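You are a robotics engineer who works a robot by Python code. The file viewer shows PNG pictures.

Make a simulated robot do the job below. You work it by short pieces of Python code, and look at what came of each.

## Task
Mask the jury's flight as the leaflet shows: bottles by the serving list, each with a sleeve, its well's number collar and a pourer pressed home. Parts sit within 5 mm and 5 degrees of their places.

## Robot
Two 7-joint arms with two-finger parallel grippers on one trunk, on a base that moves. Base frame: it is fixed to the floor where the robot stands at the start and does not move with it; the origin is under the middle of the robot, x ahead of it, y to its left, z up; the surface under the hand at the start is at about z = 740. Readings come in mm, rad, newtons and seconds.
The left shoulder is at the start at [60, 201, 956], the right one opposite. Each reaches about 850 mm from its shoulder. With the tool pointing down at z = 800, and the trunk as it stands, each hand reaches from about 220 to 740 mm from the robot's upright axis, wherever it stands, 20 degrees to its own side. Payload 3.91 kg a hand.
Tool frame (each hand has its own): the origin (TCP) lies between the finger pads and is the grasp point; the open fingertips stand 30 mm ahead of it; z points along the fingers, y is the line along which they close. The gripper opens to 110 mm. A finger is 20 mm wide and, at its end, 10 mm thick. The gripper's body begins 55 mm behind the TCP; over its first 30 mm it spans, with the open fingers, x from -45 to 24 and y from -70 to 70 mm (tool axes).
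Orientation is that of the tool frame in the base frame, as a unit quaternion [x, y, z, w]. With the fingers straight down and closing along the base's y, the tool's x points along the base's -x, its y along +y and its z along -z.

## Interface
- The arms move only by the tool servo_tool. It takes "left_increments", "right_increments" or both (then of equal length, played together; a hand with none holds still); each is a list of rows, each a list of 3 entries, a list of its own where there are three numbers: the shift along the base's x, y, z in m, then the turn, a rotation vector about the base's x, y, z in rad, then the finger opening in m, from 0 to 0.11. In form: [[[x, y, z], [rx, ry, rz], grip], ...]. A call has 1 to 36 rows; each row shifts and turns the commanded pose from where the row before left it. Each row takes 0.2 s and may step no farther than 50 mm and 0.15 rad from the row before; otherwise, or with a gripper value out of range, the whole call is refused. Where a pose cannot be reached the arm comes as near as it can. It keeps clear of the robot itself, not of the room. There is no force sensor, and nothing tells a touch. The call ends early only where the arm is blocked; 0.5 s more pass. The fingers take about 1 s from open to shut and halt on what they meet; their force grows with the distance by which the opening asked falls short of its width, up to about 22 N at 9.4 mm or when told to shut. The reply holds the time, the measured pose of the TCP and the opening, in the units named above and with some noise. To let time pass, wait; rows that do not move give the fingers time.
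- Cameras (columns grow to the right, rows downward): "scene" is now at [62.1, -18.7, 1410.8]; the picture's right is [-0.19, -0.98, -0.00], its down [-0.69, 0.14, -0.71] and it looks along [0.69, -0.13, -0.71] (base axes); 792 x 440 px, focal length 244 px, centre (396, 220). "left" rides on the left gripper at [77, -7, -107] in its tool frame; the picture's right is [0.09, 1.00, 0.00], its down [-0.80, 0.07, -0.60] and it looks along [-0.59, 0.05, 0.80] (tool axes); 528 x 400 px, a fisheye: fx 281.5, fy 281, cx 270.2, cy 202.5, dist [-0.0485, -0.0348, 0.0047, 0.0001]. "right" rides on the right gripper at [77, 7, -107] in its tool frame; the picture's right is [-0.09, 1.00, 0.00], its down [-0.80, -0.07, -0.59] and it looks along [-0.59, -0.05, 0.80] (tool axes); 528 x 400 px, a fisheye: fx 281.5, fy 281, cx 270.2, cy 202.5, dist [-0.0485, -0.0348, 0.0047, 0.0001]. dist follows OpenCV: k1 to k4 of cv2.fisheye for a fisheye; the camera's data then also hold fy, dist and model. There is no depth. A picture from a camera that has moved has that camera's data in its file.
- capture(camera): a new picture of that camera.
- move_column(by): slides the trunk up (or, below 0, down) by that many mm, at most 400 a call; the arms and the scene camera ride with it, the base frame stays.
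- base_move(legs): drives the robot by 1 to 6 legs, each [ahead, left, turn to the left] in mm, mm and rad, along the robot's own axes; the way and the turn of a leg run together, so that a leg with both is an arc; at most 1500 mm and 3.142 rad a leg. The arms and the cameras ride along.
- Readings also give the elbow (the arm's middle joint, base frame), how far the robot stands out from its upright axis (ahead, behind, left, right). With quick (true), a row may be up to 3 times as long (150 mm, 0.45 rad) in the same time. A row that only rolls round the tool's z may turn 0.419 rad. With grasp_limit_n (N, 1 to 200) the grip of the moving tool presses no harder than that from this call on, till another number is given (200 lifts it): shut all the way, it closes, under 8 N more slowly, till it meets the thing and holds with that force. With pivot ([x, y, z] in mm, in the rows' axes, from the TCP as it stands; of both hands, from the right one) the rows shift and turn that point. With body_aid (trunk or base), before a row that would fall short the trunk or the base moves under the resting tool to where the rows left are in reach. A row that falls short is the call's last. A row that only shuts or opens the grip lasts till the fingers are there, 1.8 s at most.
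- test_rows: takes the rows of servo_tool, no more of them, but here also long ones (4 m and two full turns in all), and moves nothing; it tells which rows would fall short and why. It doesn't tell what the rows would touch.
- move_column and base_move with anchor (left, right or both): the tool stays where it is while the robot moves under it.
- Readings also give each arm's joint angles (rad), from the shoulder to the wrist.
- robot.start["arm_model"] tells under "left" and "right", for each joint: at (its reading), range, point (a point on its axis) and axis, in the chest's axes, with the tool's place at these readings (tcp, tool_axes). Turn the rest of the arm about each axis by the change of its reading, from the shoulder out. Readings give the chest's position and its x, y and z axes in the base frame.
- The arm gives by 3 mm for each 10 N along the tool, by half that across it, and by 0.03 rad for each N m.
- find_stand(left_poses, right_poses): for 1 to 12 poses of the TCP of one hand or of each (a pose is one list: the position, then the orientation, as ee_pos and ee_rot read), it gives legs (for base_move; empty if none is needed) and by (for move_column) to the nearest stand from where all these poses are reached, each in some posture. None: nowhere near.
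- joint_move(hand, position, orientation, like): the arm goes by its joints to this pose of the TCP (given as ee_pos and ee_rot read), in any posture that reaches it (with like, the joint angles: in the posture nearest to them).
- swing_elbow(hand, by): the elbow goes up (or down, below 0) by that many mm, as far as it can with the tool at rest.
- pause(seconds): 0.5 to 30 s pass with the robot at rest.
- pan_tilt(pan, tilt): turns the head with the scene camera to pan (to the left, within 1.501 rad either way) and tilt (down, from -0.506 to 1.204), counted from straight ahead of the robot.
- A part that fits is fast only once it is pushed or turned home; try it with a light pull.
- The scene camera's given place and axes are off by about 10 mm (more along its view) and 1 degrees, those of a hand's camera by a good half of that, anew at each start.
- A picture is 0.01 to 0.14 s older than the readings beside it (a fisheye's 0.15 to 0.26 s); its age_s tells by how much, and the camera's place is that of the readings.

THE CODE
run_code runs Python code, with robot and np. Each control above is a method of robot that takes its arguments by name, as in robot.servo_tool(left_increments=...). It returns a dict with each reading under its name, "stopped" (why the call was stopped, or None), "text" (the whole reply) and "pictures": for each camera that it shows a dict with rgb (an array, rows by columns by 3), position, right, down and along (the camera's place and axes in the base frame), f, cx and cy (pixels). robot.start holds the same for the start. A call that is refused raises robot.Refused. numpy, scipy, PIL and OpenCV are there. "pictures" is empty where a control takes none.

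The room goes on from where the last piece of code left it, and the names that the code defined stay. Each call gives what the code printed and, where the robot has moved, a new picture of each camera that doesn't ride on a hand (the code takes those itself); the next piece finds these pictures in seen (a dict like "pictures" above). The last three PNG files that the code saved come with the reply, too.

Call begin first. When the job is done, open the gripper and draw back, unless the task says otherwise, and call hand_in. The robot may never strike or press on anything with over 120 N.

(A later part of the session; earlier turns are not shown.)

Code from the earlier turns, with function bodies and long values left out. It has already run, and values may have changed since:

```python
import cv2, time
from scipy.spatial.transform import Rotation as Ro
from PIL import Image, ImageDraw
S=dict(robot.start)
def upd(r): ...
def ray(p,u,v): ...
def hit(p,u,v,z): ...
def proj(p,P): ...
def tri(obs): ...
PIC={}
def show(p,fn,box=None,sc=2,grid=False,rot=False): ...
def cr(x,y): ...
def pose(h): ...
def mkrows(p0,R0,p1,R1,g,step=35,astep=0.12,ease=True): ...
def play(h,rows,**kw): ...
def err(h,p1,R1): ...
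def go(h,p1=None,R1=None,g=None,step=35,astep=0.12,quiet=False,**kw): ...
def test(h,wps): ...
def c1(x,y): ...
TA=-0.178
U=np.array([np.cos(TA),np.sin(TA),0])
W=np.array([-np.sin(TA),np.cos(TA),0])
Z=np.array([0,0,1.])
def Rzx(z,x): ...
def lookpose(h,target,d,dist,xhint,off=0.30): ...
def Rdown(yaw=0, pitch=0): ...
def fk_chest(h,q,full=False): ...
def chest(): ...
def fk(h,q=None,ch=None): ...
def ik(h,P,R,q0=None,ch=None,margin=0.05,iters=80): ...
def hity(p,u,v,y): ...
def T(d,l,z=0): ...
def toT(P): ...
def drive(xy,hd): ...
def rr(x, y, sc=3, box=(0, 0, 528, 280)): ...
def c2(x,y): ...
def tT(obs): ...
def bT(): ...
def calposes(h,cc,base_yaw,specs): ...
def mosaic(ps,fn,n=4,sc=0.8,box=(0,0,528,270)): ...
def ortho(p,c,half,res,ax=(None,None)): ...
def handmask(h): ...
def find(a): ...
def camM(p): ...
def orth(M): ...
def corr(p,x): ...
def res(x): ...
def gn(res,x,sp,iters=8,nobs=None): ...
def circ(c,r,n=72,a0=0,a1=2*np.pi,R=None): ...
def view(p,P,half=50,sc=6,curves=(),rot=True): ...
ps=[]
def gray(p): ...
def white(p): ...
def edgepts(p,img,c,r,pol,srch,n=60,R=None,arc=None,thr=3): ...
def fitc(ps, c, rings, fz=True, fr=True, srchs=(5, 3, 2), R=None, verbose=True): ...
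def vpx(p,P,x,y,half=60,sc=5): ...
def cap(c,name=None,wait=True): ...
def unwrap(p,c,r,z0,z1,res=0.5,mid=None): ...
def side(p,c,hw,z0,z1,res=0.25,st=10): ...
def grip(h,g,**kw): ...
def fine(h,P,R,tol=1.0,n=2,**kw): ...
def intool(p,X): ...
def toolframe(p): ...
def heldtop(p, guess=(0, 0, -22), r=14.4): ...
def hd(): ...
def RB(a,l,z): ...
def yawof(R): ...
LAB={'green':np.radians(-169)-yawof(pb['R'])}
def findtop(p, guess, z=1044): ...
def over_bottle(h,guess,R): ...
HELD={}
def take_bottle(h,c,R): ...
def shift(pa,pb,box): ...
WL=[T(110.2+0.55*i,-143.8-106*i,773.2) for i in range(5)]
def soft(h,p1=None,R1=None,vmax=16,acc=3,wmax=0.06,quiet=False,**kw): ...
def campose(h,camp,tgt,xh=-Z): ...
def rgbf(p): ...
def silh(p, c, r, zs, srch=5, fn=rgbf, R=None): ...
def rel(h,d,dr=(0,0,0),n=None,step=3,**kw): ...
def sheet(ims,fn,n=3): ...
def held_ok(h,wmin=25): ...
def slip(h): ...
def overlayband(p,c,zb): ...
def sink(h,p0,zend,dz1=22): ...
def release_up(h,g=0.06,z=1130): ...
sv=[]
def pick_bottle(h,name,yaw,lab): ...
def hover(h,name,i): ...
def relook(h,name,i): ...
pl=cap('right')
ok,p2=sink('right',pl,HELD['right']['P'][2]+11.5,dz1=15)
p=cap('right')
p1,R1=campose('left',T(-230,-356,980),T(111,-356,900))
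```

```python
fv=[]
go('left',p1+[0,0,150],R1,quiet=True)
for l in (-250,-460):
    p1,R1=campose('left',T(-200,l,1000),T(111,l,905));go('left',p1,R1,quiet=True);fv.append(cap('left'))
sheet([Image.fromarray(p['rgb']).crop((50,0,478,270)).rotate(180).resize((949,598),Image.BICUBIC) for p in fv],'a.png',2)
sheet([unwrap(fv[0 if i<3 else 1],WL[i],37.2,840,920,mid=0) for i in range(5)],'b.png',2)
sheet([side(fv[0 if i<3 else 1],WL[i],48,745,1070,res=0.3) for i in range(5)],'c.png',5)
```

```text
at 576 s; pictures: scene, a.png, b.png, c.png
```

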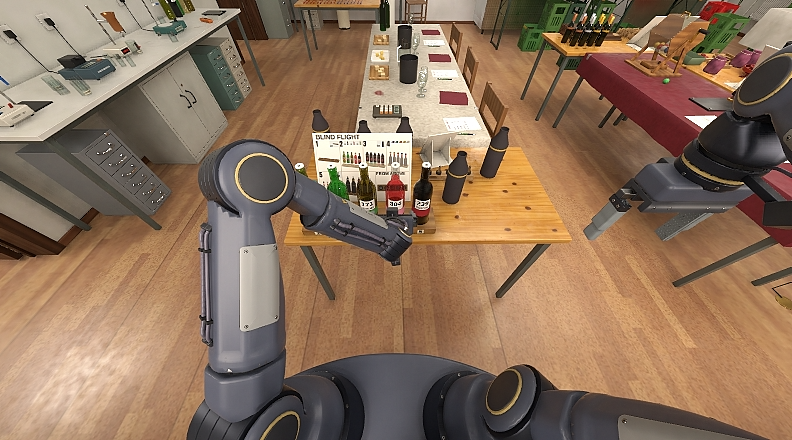

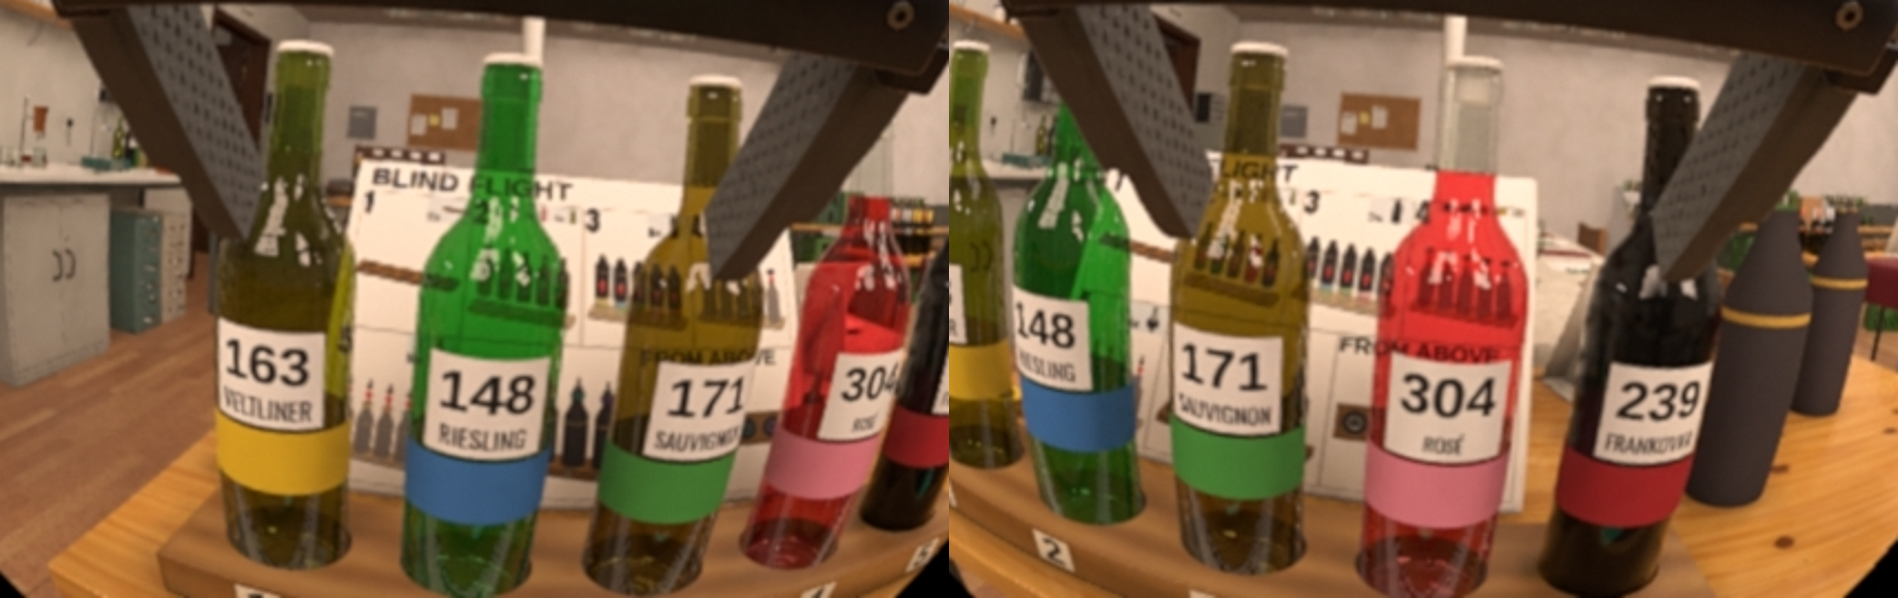

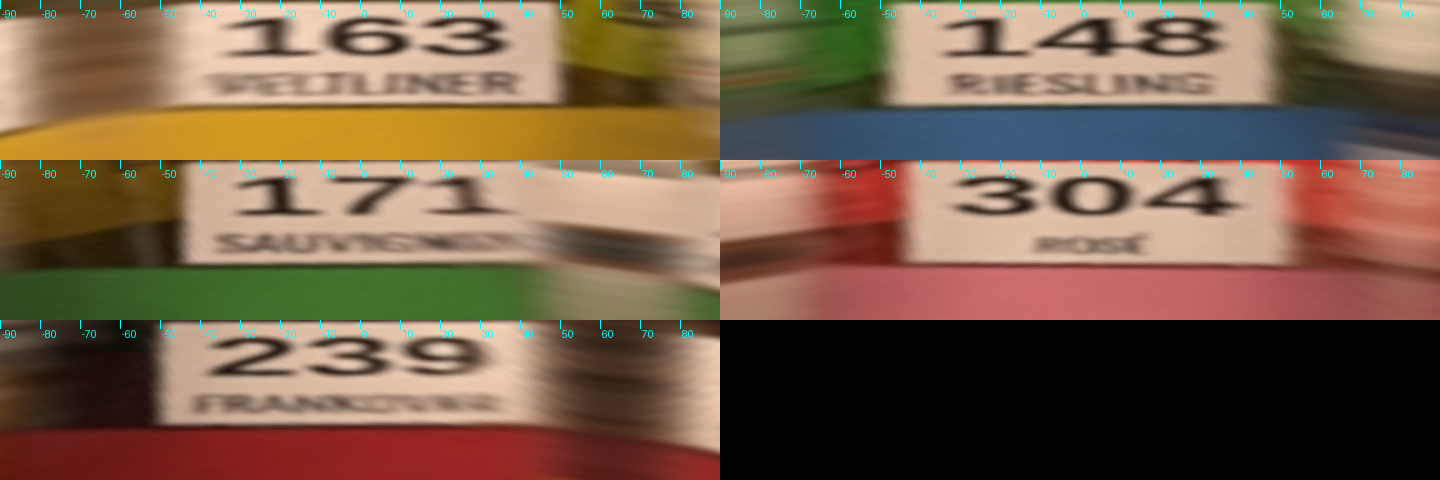

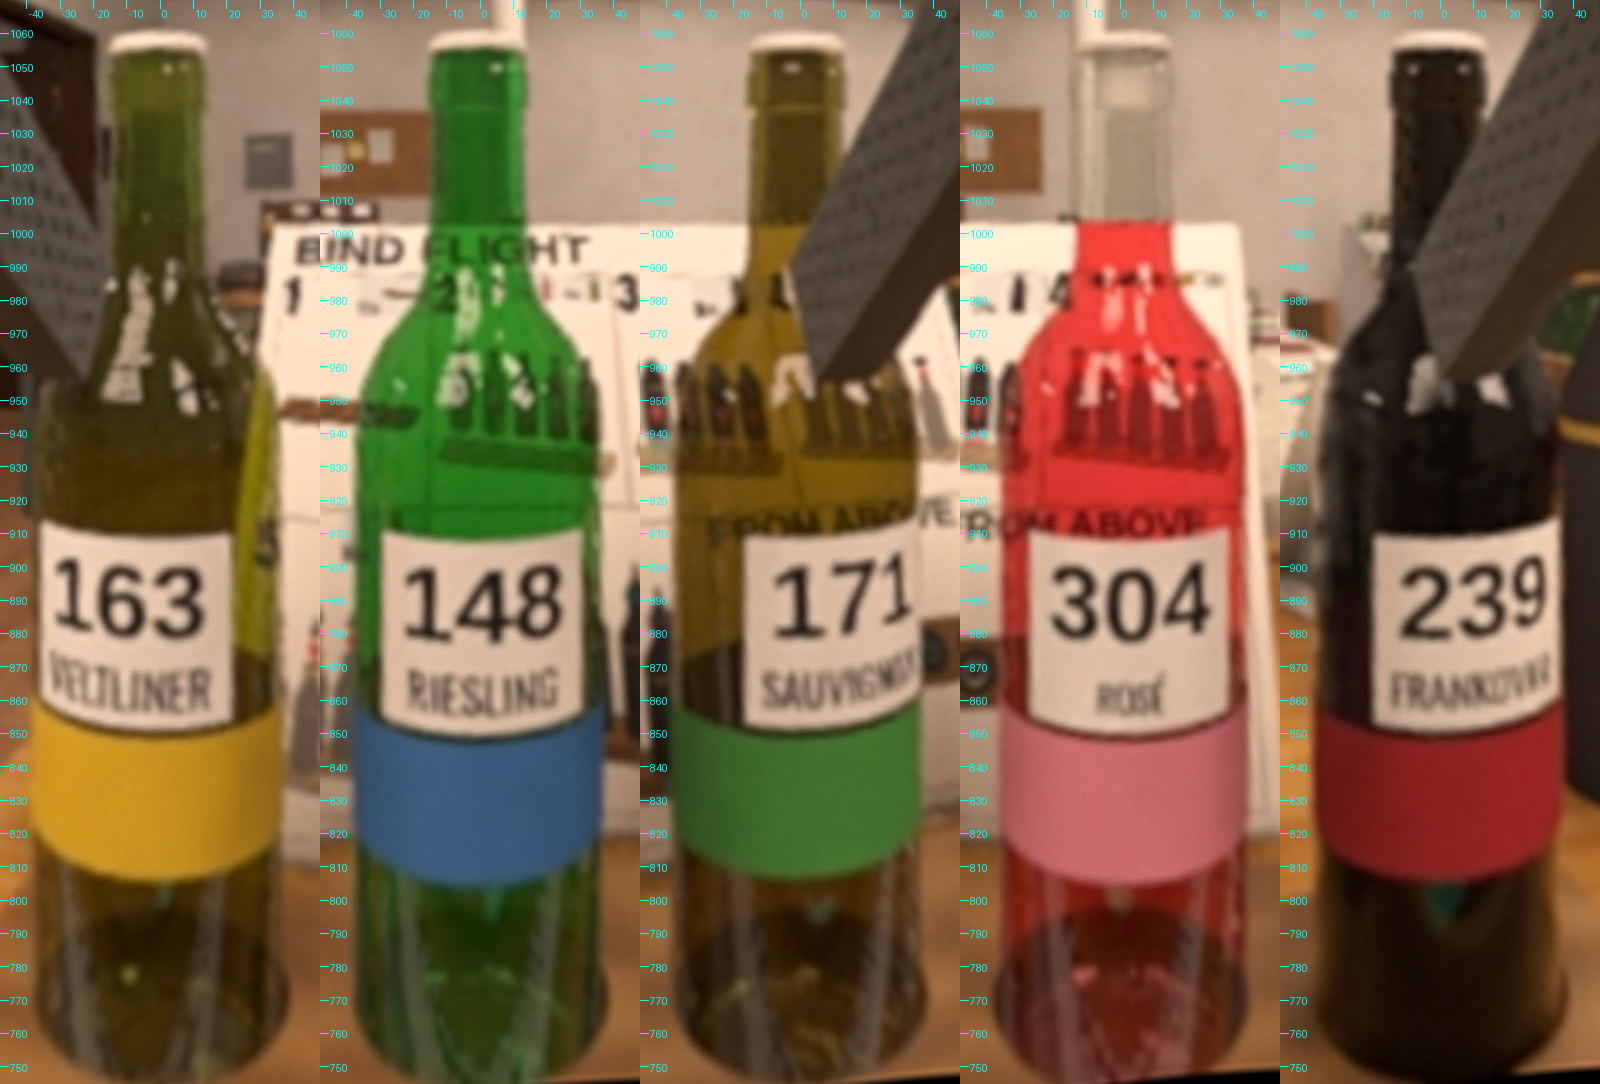

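```python
def loggray(p): return 100*np.log(gray(p)+8)
SLR=[dict(r=16.3,pol=1,fn=loggray,thr=8)]
def findsl(p,guess,z=996,half=40,verbose=True):
    im,G,uv=ortho(p,[guess[0],guess[1],z],half+25,0.5);w=np.log(im.mean(2)+8).astype(np.float32)
    yy,xx=np.mgrid[-44:45,-44:45];r=np.hypot(xx,yy)*.5
    k=((r>16.3)&(r<18.5)).astype(np.float32);k/=k.sum();k2=((r<15)).astype(np.float32);k2/=k2.sum()
    sc=cv2.filter2D(np.minimum(w,np.log(90)),-1,k-k2,borderType=cv2.BORDER_REPLICATE)[50:-50,50:-50];i,j=np.unravel_index(sc.argmax(),sc.shape)
    return fitc([p],G[i+50,j+50],SLR,fz=False,fr=False,srchs=(4,2),verbose=verbose)[0]
ST={}
ST[1]=findsl(sv[1],T(262,-733));c,_=fitc(sv,ST[1],SLR);ST[1]=c
ST[2]=findsl(sv[2],T(442,-958));c,_=fitc(sv[1:],ST[2],SLR);ST[2]=c
ST[4]=findsl(ps[2],T(495,-319));c,_=fitc([ps[2],ps[3],ps[5],ps[6]],ST[4],SLR);ST[4]=c
sheet([view(p,ST[k],35,7,[circ(ST[k],16.3,36),circ(ST[k],18.5,36)]) for p,k in [(sv[0],1),(sv[1],1),(sv[2],1),(sv[2],2),(ps[2],4),(ps[5],4)]],'a.png')
sheet([side(PIC['l8'],ST[2],60,730,1020,res=.3),side(PIC['l8'],ST[1],60,730,1020,res=.3),side(fv[1],ST[1],60,730,1020,res=.3),side(PIC['l9'],T(520,-512),60,730,1020,res=.3)],'b.png',4)
```

```text
T [ 258.7 -729.7  996. ] r [16.3] n 57 med 0.27 inl 0.93
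T [ 258.6 -729.6  996.1] r [16.33] n 177 med 0.33 inl 0.88
T [ 436.5 -951.3  996. ] r [16.3] n 62 med 0.12 inl 0.9
T [ 437.2 -951.6  994.8] r [16.55] n 120 med 0.34 inl 0.77
T [ 493.8 -320.6  996. ] r [16.3] n 62 med 0.19 inl 0.97
T [ 492.1 -321.1  993.3] r [16.2] n 207 med 0.2 inl 0.9
at 576 s; pictures: a.png, b.png
```

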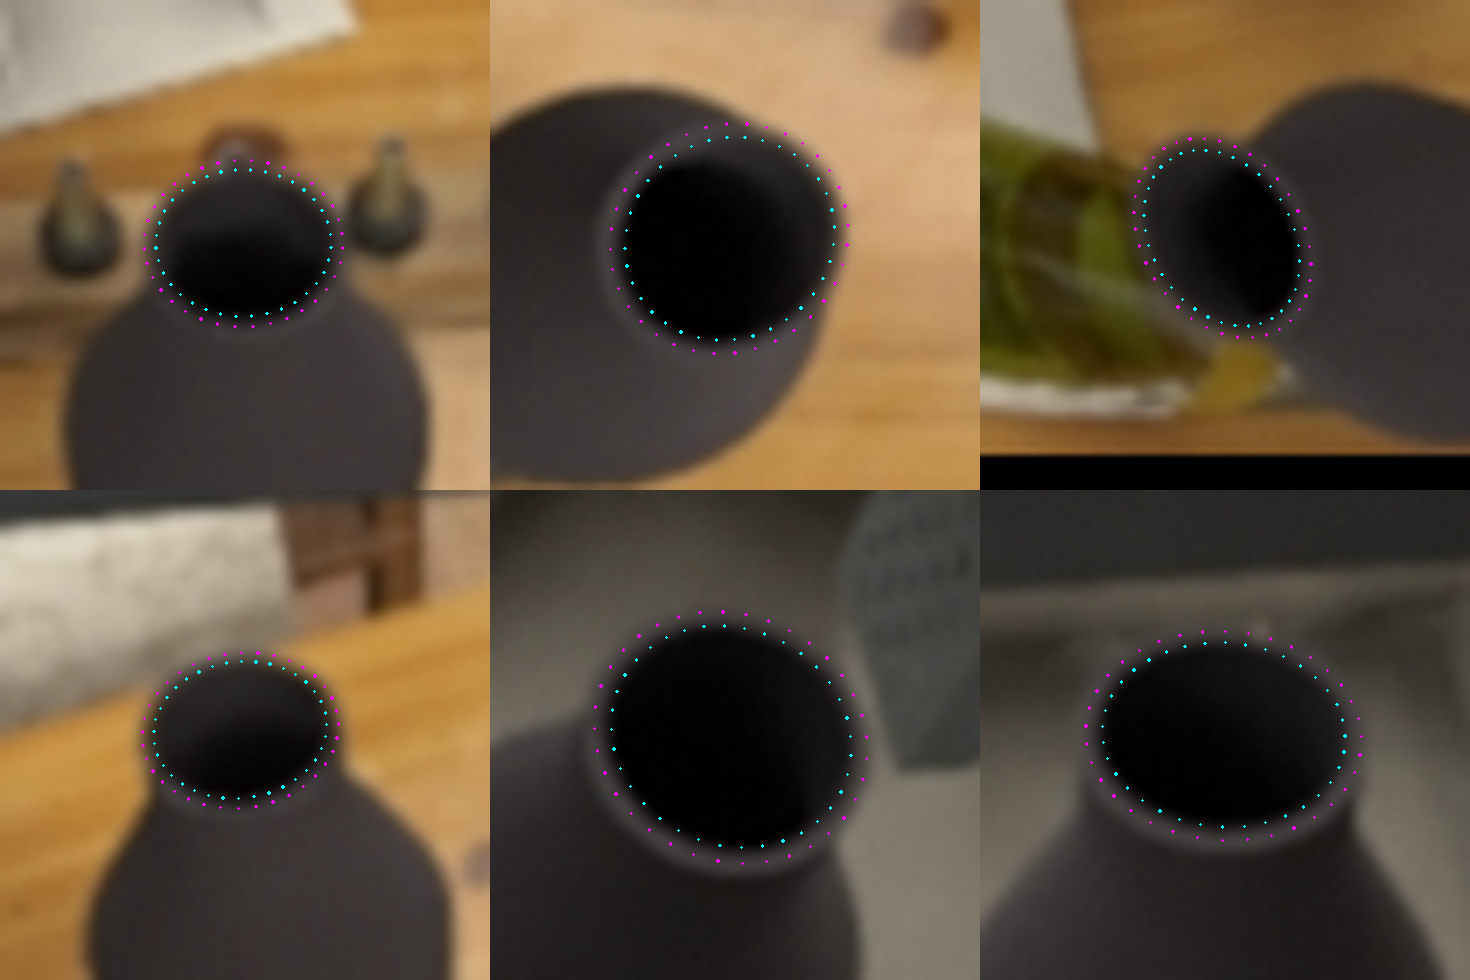

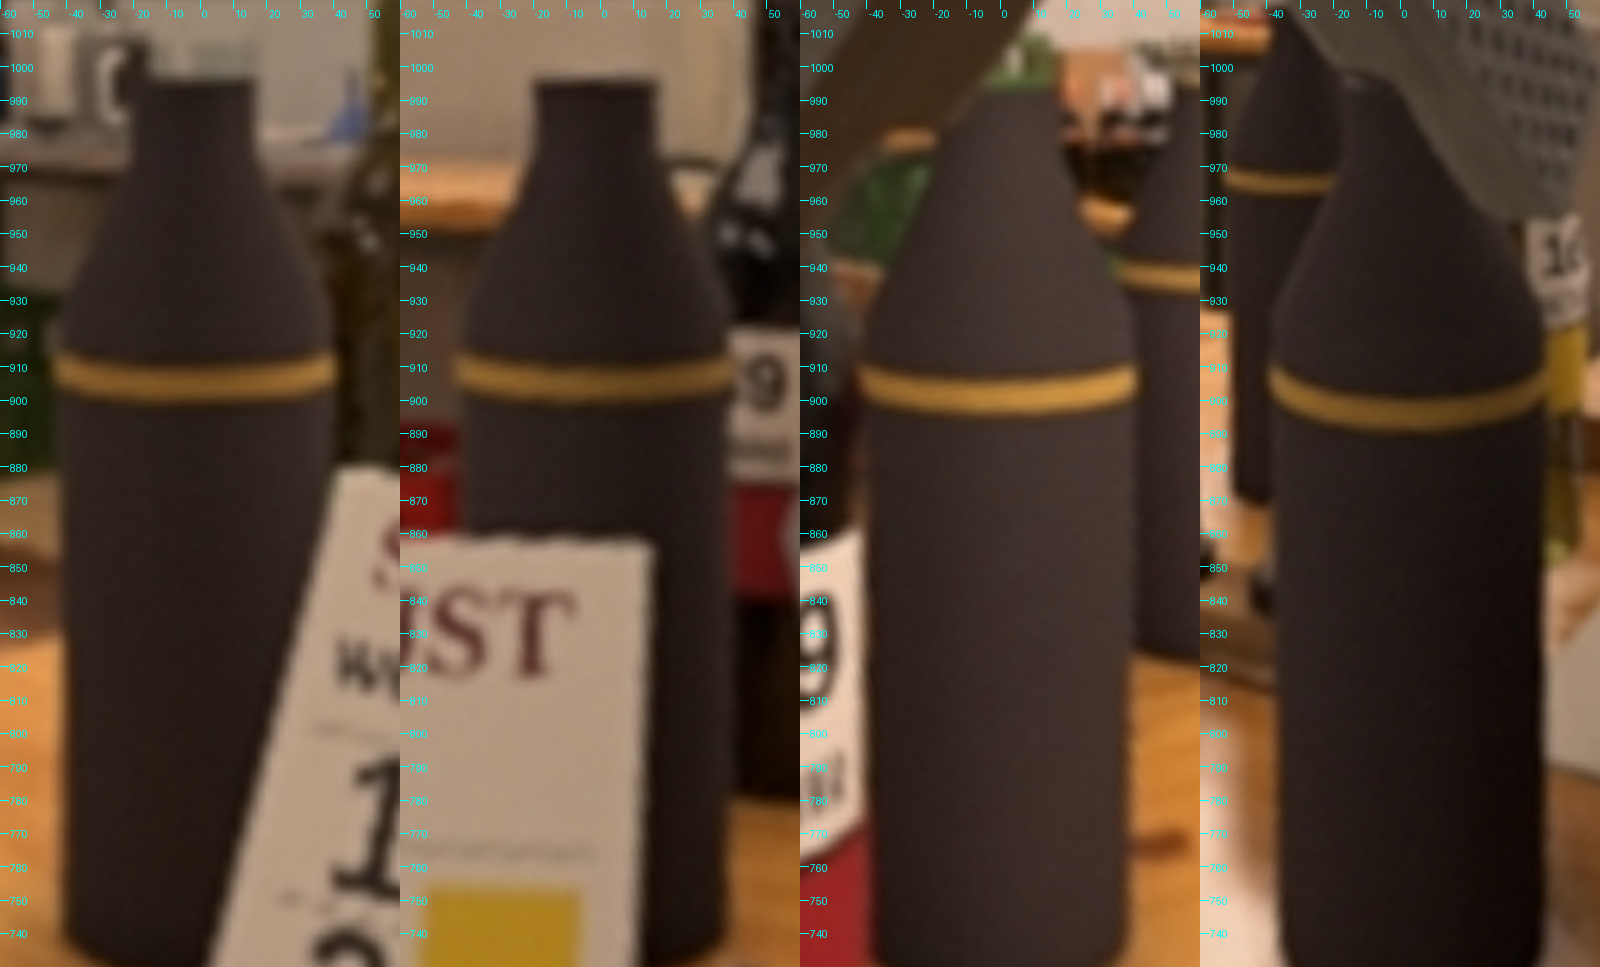

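```python
go('left',pose('left')[0]+[0,0,220]+W*150,Rdown(TA,0.3),quiet=True)
go('left',RB(280,380,1280),Rdown(hd(),0),quiet=True)
drive(T(-200,-540),TA)
SZ=995.
def sl_tcp(c,R):
    # TCP so that the finger's centre line crosses the neck's axis 17 mm behind the... tips, 11 mm under the mouth
    return np.r_[c[:2],SZ-11]-R.apply([0,0,20])
def over_sleeve(h,k,R):
    c=np.r_[ST[k][:2],SZ];pp=[];est=[]
    for dz in (90,45):
        go(h,sl_tcp(c,R)+[0,0,dz],R,g=0.07,quiet=True);p=cap(h);c=findsl(p,c,SZ);pp.append(p);est.append(c)
    ST[k]=c
    go(h,sl_tcp(c,R),R,step=15,quiet=True);p=cap(h);c2=findsl(p,c,SZ,half=10);pp.append(p);est.append(c2)
    print('mouth in tool',np.round(intool(p,c2),1),'wanted',np.round(R.inv().apply(c-sl_tcp(c,R)),1))
    sheet([view(p,c,80,3.5,[circ(c,16.3,24)]) for p,c in zip(pp,est)],'a.png');return p,c2
Rs=Rdown(TA,0)
go('right',np.r_[ST[1][:2],1220],Rs,quiet=True)
pa,c=over_sleeve('right',1,Rs)
```

```text
left at [ 332.4   32.7 1225.2] err [ 3.5  2.1 -0.9] [ 0.005 -0.006  0.001] w 109.6 t 578.5
base [154.2, -176.8, -0.179] T [-208.26  -541.226] t 584.9
T [ 259.  -729.6  995. ] r [16.3] n 52 med 0.34 inl 0.85
T [ 258.6 -728.9  995. ] r [16.3] n 59 med 0.46 inl 0.78
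T [ 259.2 -730.3  995. ] r [16.3] n 54 med 0.45 inl 0.57
mouth in tool [-2.  -1.2 10. ] wanted [0. 0. 9.]
at 592 s; pictures: scene, a.png
```

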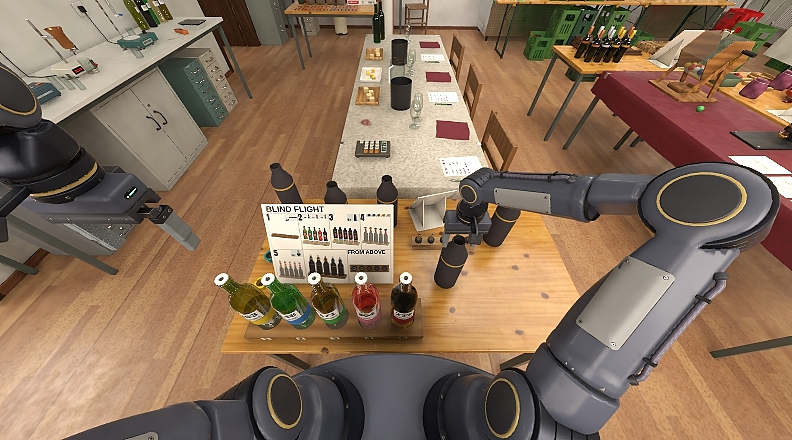

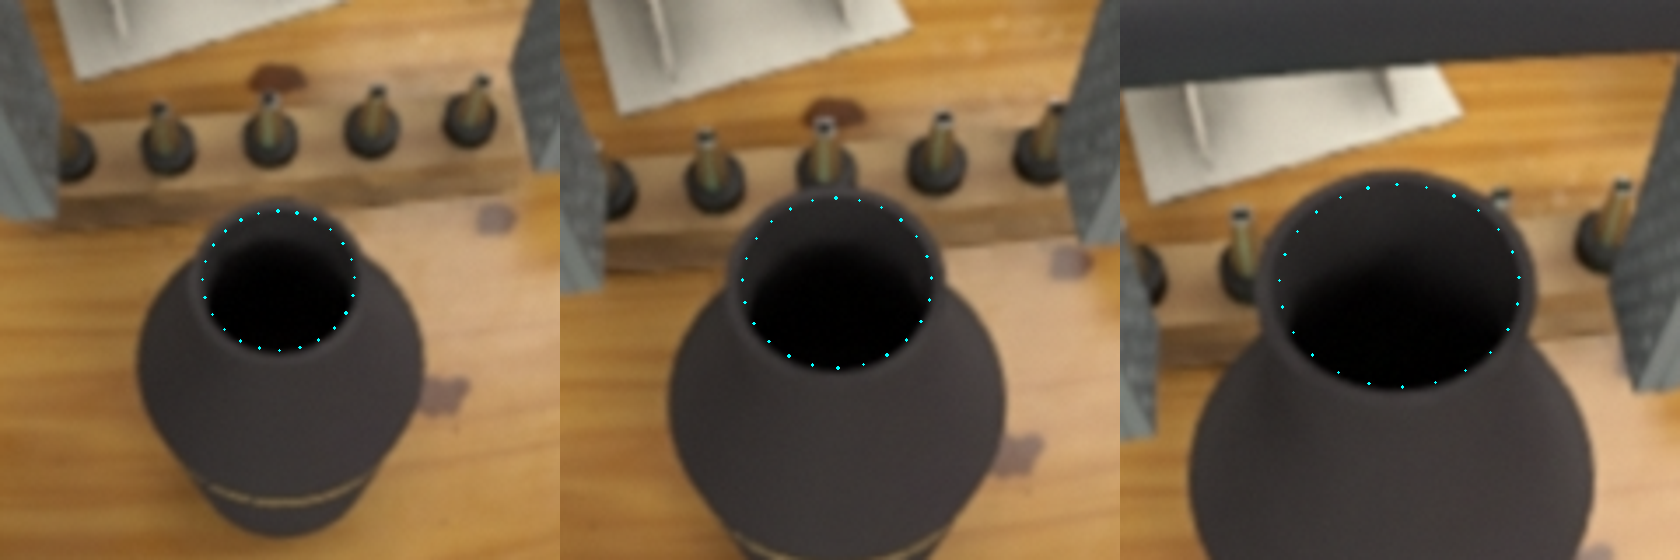

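```python
SBOT=[dict(r=40.5,pol=1,fn=loggray,thr=8,arc=(0.62,1))]
def sl_bottom(p,guess,verbose=False):
    return fitc([p],guess,SBOT,fz=False,fr=False,srchs=(5,3,2),verbose=verbose)[0]
SH={}
def take_sleeve(h,k,pa,c):
    b0=sl_bottom(pa,np.r_[c[:2],740],True);bias=pa['R'].inv().apply(b0-np.r_[ST[k][:2],740])
    w=grip(h,0.0,grasp_limit_n=15);pb=cap(h);HELD[h]=pb
    m=intool(pb,findsl(pb,c,SZ,half=8))
    soft(h,pose(h)[0]+[0,0,45],None,vmax=12,acc=4,quiet=True);pc=cap(h)
    zb=740+pc['P'][2]-pb['P'][2];mw=pc['P']+pc['R'].apply(m)
    b=sl_bottom(pc,np.r_[mw[:2],zb],True);bt=intool(pc,b)-bias
    SH[h]=dict(m=m,b=bt,bias=bias,R=pc['R'])
    print('w',w,S[h+'_width'],'bias',bias.round(1),'mouth',m.round(1),'bottom',bt.round(1),'slip',shift(pb,pc,(235,130,305,190)))
    sheet([view(q,(270,130),(110,125),2.6,[circ(bb,40.5,60)]) for q,bb in ((pa,b0),(pb,b0),(pc,b))],'b.png')
take_sleeve('right',1,pa,c)
```

```text
T [ 259.7 -729.9  740. ] r [40.5] n 19 med 0.05 inl 1.0
T [ 258.4 -728.5  995. ] r [16.3] n 51 med 0.67 inl 0.53
T [ 255.1 -729.6  783.6] r [40.5] n 19 med 0.29 inl 0.84
w 37.7 0.0 bias [-1.1 -1.   0. ] mouth [-1.9 -0.2 10.1] bottom [  0.8   0.5 265.1] slip None
at 597 s; pictures: scene, b.png
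```

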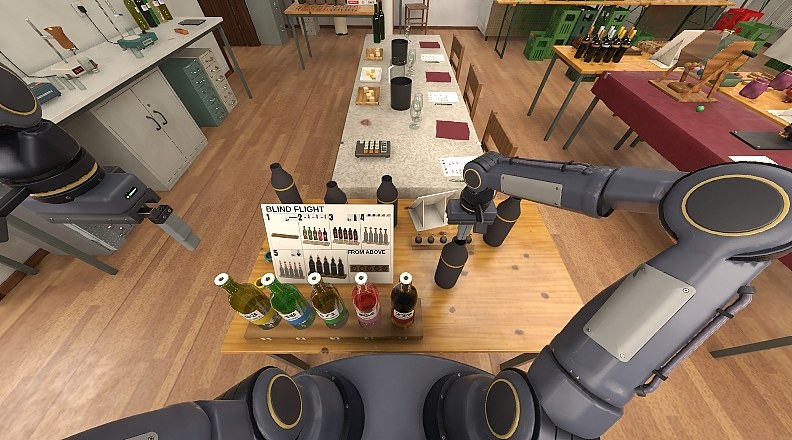

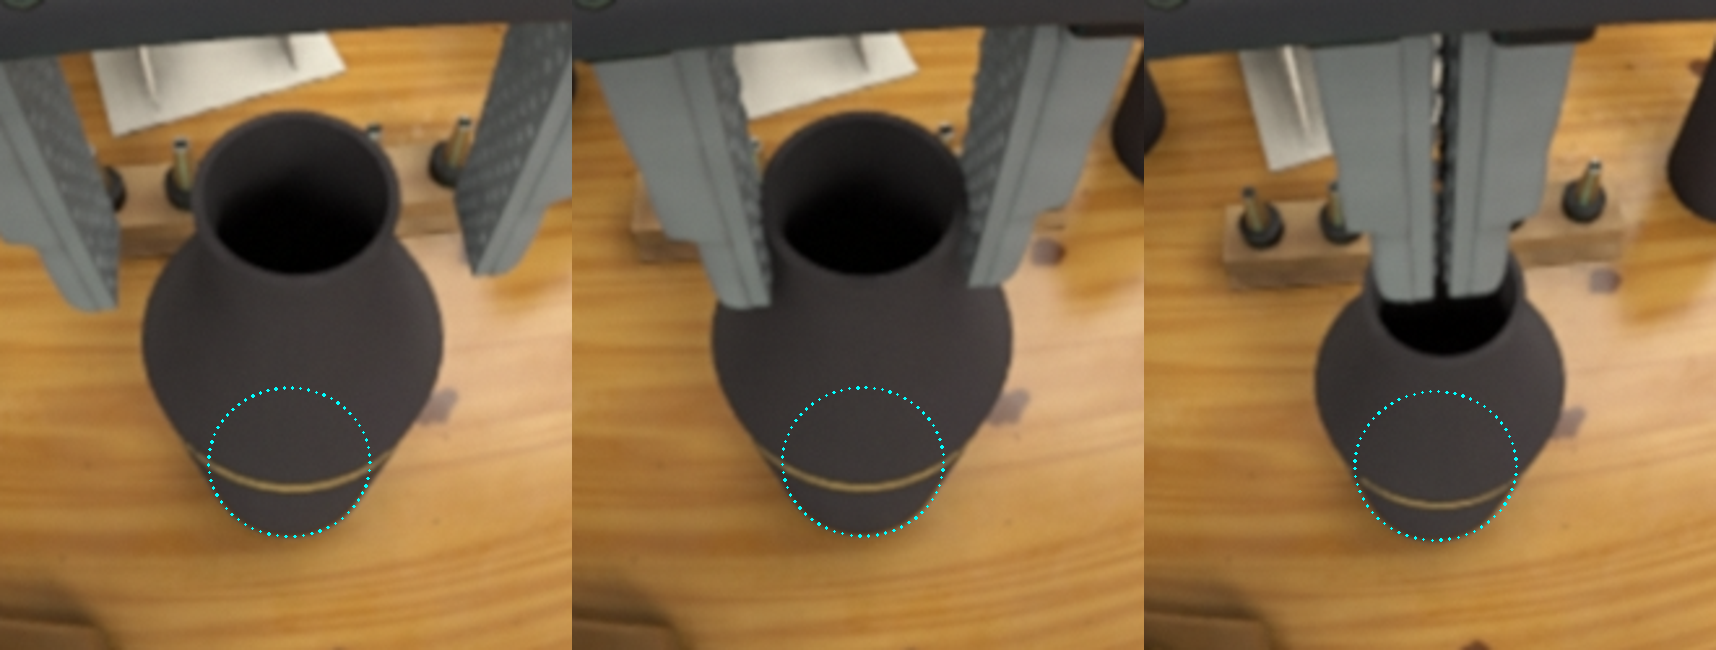

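```python
h='right'
grip(h,0.07)
pa,c=over_sleeve(h,1,Rs)
print(grip(h,0.0,grasp_limit_n=200));pb=cap(h);L=[pb]
for dz in (5,5,10,10,15):
    rel(h,dz*Z);p=cap(h);L.append(p);print(shift(pb,p,(235,130,305,190)))
    if not held_ok(h): break
sheet([view(q,(270,130),(100,125),2.5) for q in L],'b.png')
```

```text
T [ 258.2 -731.3  995. ] r [16.3] n 49 med 0.28 inl 0.84
T [ 257.2 -730.9  995. ] r [16.3] n 60 med 0.68 inl 0.52
T [ 258.3 -730.9  995. ] r [16.3] n 47 med 0.42 inl 0.68
mouth in tool [0.2 0.1 8.7] wanted [0. 0. 9.]
37.5
right T [ 260.  -731.1 1009.8] w 37.5
[0.09 0.02]
right T [ 259.3 -731.6 1014.6] w 37.5
[0.01 0.02]
right T [ 258.3 -730.3 1023.5] w 37.5
[0.11 0.04]
right T [ 258.8 -730.9 1034.3] w 37.5
[0.1  0.01]
right T [ 258.7 -732.2 1048.6] w 37.5
[ 0.13 -0.03]
at 612 s; pictures: scene, a.png, b.png
```

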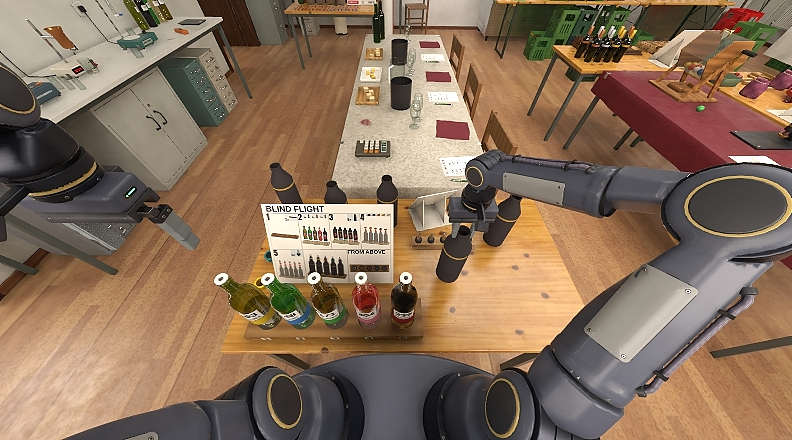

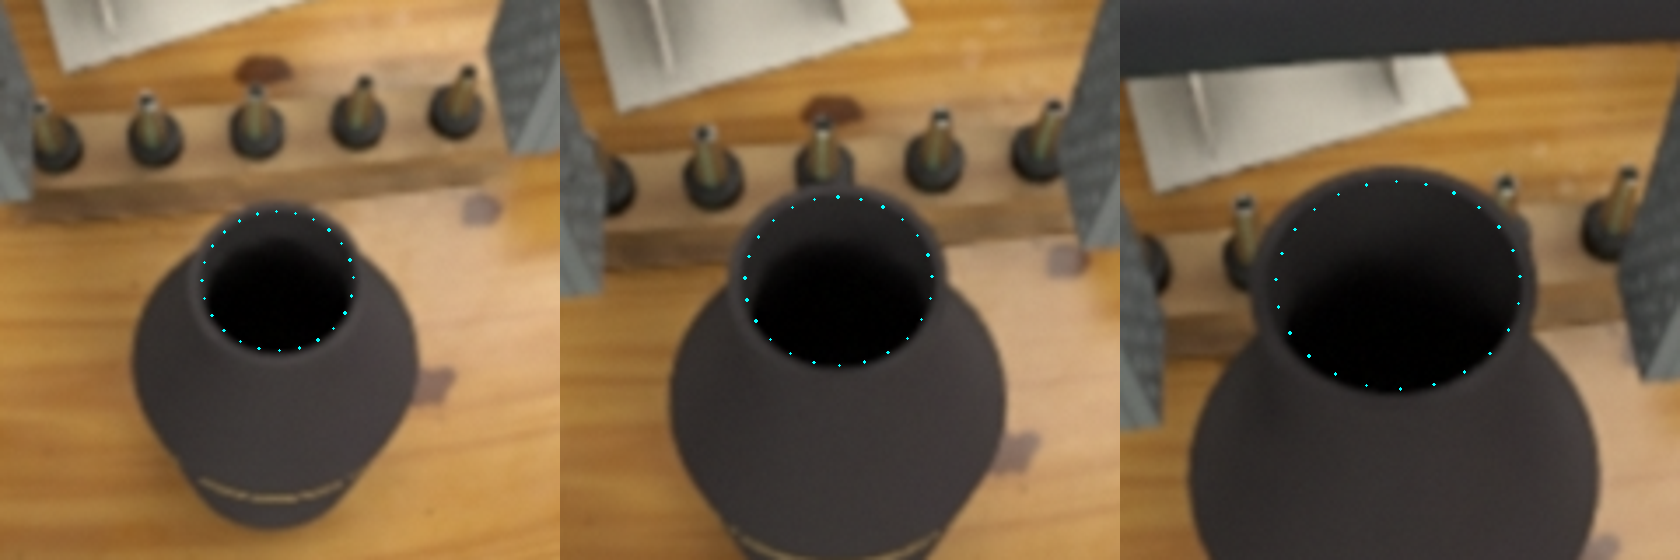

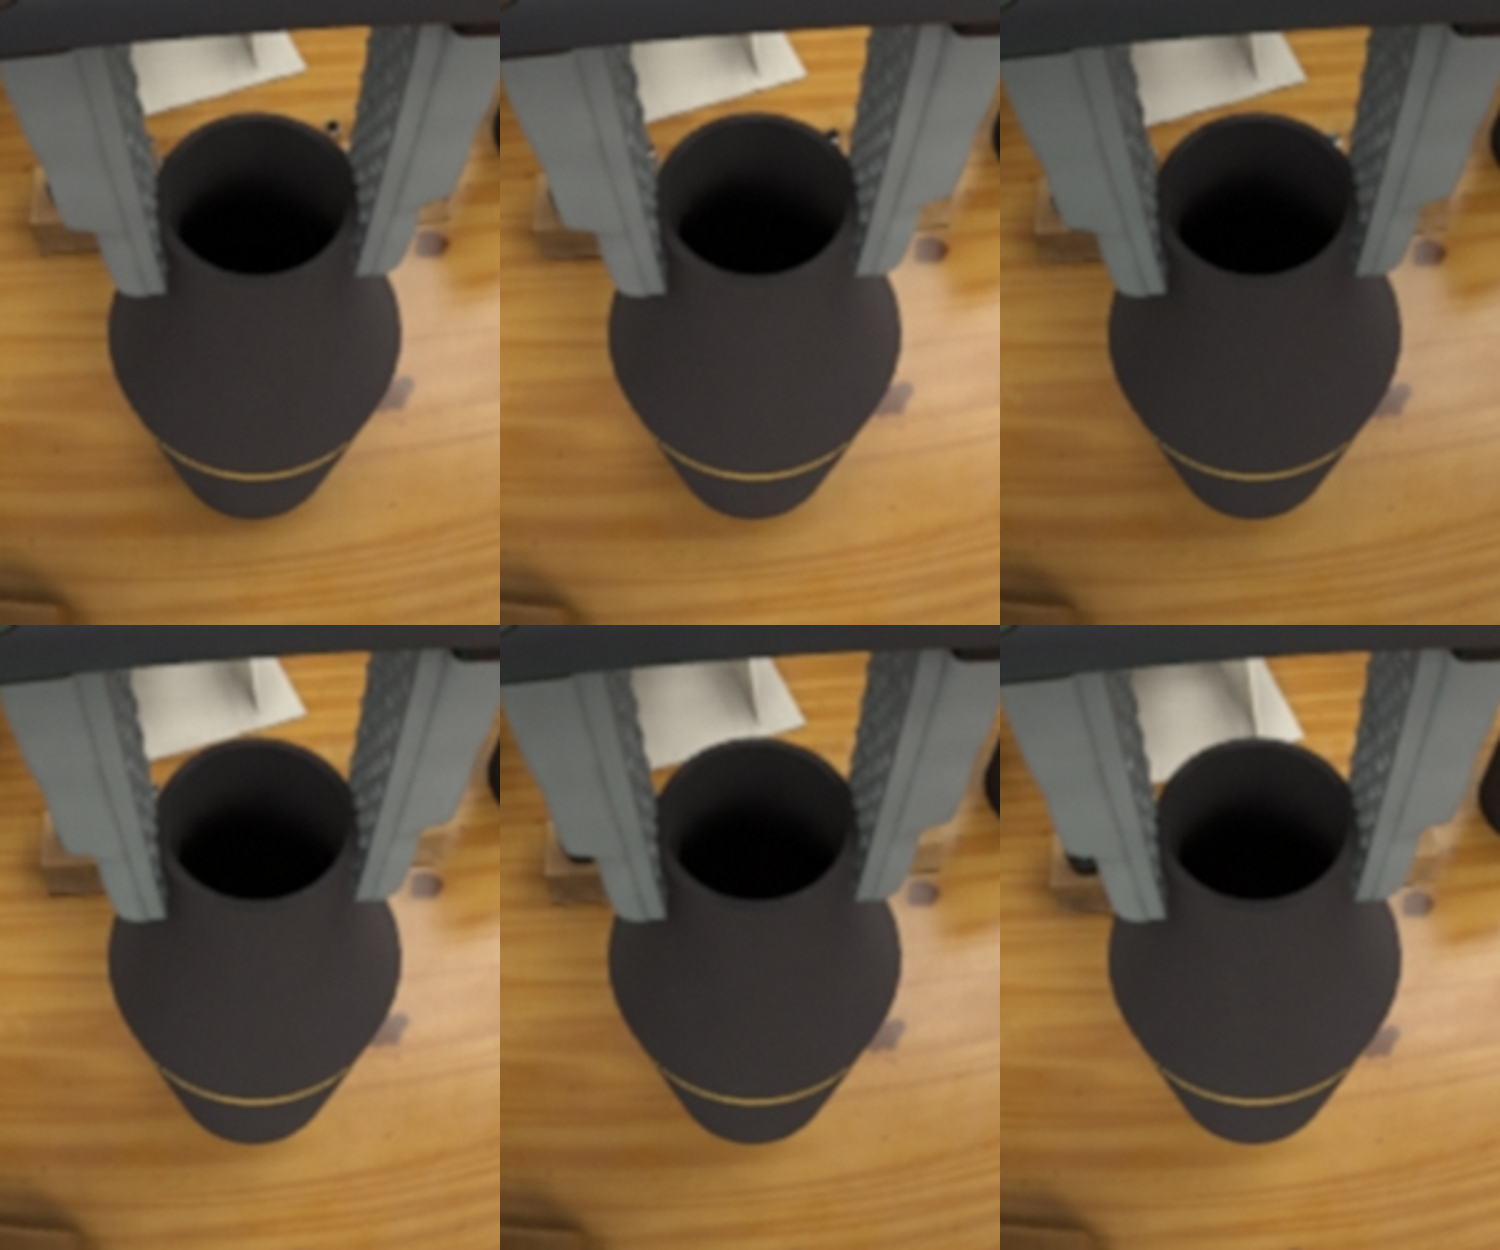

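```python
BTOP=[T(110,-144.3,1058),T(110.2,-250,1058),T(111.5,-354.7,1058),T(112.3,-463.2,1058),T(112.6,-567.2,1058)]
def hang(h,k,pa,pb,pc):
    c=ST[k];b0=sl_bottom(pa,np.r_[c[:2],740]);bias=pa['R'].inv().apply(b0-np.r_[c[:2],740])
    m=intool(pb,findsl(pb,c,SZ,half=8,verbose=False));m[1]=0
    zb=740+pc['P'][2]-pb['P'][2];mw=pc['P']+pc['R'].apply(m)
    b=sl_bottom(pc,np.r_[mw[:2],zb]);bt=intool(pc,b)-bias*0.5
    SH[h]=dict(m=m,b=bt,R=pc['R']);HELD[h]=pb
    print('bias',bias.round(1),'mouth',m.round(1),'bottom',bt.round(1),'len',np.linalg.norm(bt-m).round(1))
def sl_pose(h,i,zb,yaw):
    # tool pose that holds the sleeve upright on bottle i's axis with its rim at height zb
    s=SH[h];R=Ro.from_rotvec([0,0,yaw-yawof(s['R'])])*s['R'];d=R.apply(s['b']-s['m']);d/=np.linalg.norm(d)
    R=Ro.from_rotvec(np.cross(d,-Z))*R
    return np.r_[BTOP[i][:2],zb]-R.apply(s['b']),R
hang('right',1,pa,L[0],L[-1])
P1,R1=sl_pose('right',4,1075,TA+0.3)
r=test('right',[(T(230,-730,1200),Rs),(T(170,-660,1340),R1),(P1,R1),(P1-[0,0,300],R1)])
if 'every row' in r['text']:
    soft('right',T(230,-730,1200),Rs,vmax=30,acc=8);soft('right',T(170,-660,1340),R1,vmax=30,acc=8);soft('right',P1,R1,vmax=25,acc=6)
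    p0=cap('right');assert held_ok('right')
    P2,_=sl_pose('right',4,975,TA+0.3);soft('right',P2,R1,vmax=15,acc=5);p1=cap('right')
    b=sl_bottom(p1,p1['P']+p1['R'].apply(SH['right']['b']),True);print(toT(BTOP[4]))
    sheet([view(q,(270,130),(110,125),3) for q in (p0,p1)],'a.png')
```

```text
bias [-1.1  0.4 -0. ] mouth [2.1 0.  9.1] bottom [ -0.2   0.6 264.1] len 255.0
every row is in reach
right T [ 230.2 -729.3 1198.8] err [-0.3 -0.7  1.2] [-0.004 -0.004 -0.002] w 37.5 t 614.2
right T [ 168.8 -658.2 1342.3] err [ 0.9 -2.  -2.3] [-0.001  0.003  0.002] w 37.5 t 616.9
right T [ 115.1 -567.7 1337.5] err [-0.3  1.2  1.6] [0.001 0.005 0.004] w 37.5 t 619.1
right T [ 113.6 -567.3 1239.5] err [ 1.1  0.6 -0.4] [-0.    -0.007  0.002] w 37.5 t 621.9
T [ 110.9 -568.2  975.6] r [40.5] n 14 med 0.09 inl 0.93
[ 112.6 -567.2 1058. ]
at 622 s; pictures: scene, a.png
```

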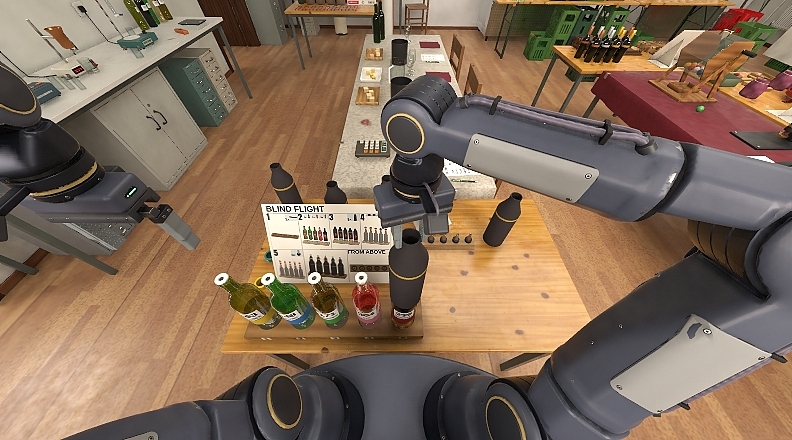

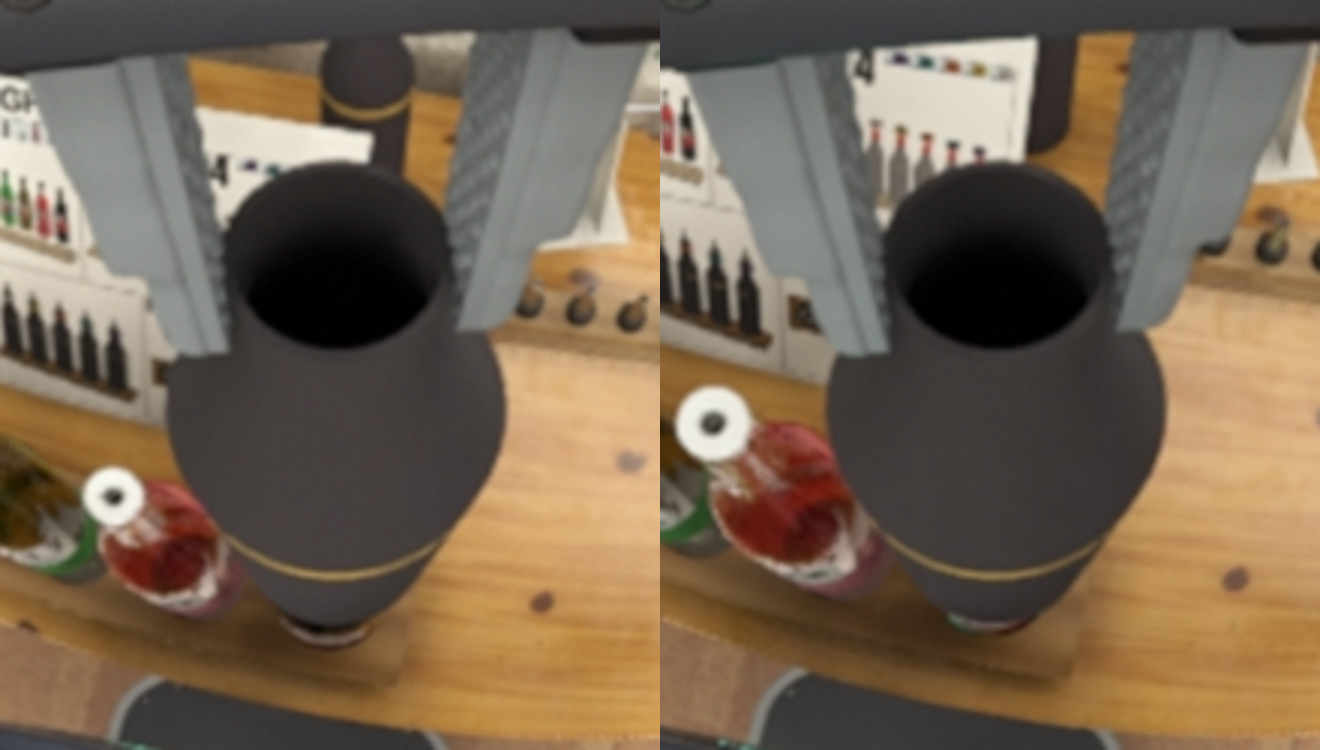

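```python
SLR=[dict(r=16.2,pol=1,fn=loggray,thr=8,arc=(0.1,1)),dict(r=18.6,pol=1,fn=loggray,thr=12,arc=(-1,-0.55),ms=3)]
for q in (pa,L[0]): print(intool(q,findsl(q,ST[1],SZ,half=8)))
SH['right']['m']=np.r_[intool(L[0],findsl(L[0],ST[1],SZ,half=8,verbose=False))[0],0,9.1]
def slide(h,i,yaw,zs,ref):
    out=[]
    for zb in zs:
        P,R=sl_pose(h,i,zb,yaw);soft(h,P,R,vmax=10,acc=4,quiet=True);p=cap(h);out.append(p)
        b=p['P']+p['R'].apply(SH[h]['b']);s_=shift(ref,p,(225,45,315,85));print('rim T',toT(b).round(1),'w',S[h+'_width'],'shift',s_)
        if b[2]>zb+4 or not held_ok(h): print('BLOCKED');return False,out
    return True,out
ok,out=slide('right',4,TA+0.3,(930,860,800,780),p1)
sheet([view(q,(270,130),(100,125),2.3) for q in out],'a.png',4)
```

```text
T [ 257.6 -730.5  995. ] r [16.2 18.6] n 29 med 0.31 inl 0.72
[0.802 0.514 8.726]
T [ 256.5 -732.2  995. ] r [16.2 18.6] n 27 med 0.53 inl 0.56
[ 0.979 -0.516  9.083]
rim T [ 114.3 -567.3  928.8] w 37.5 shift [0.15 0.03]
rim T [ 113.8 -566.7  861.7] w 37.5 shift [ 0.08 -0.19]
rim T [ 113.8 -568.8  798.6] w 37.5 shift [ 0.34 -0.16]
rim T [ 112.2 -564.3  782.2] w 37.5 shift [ 0.07 -0.12]
at 632 s; pictures: scene, a.png
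```

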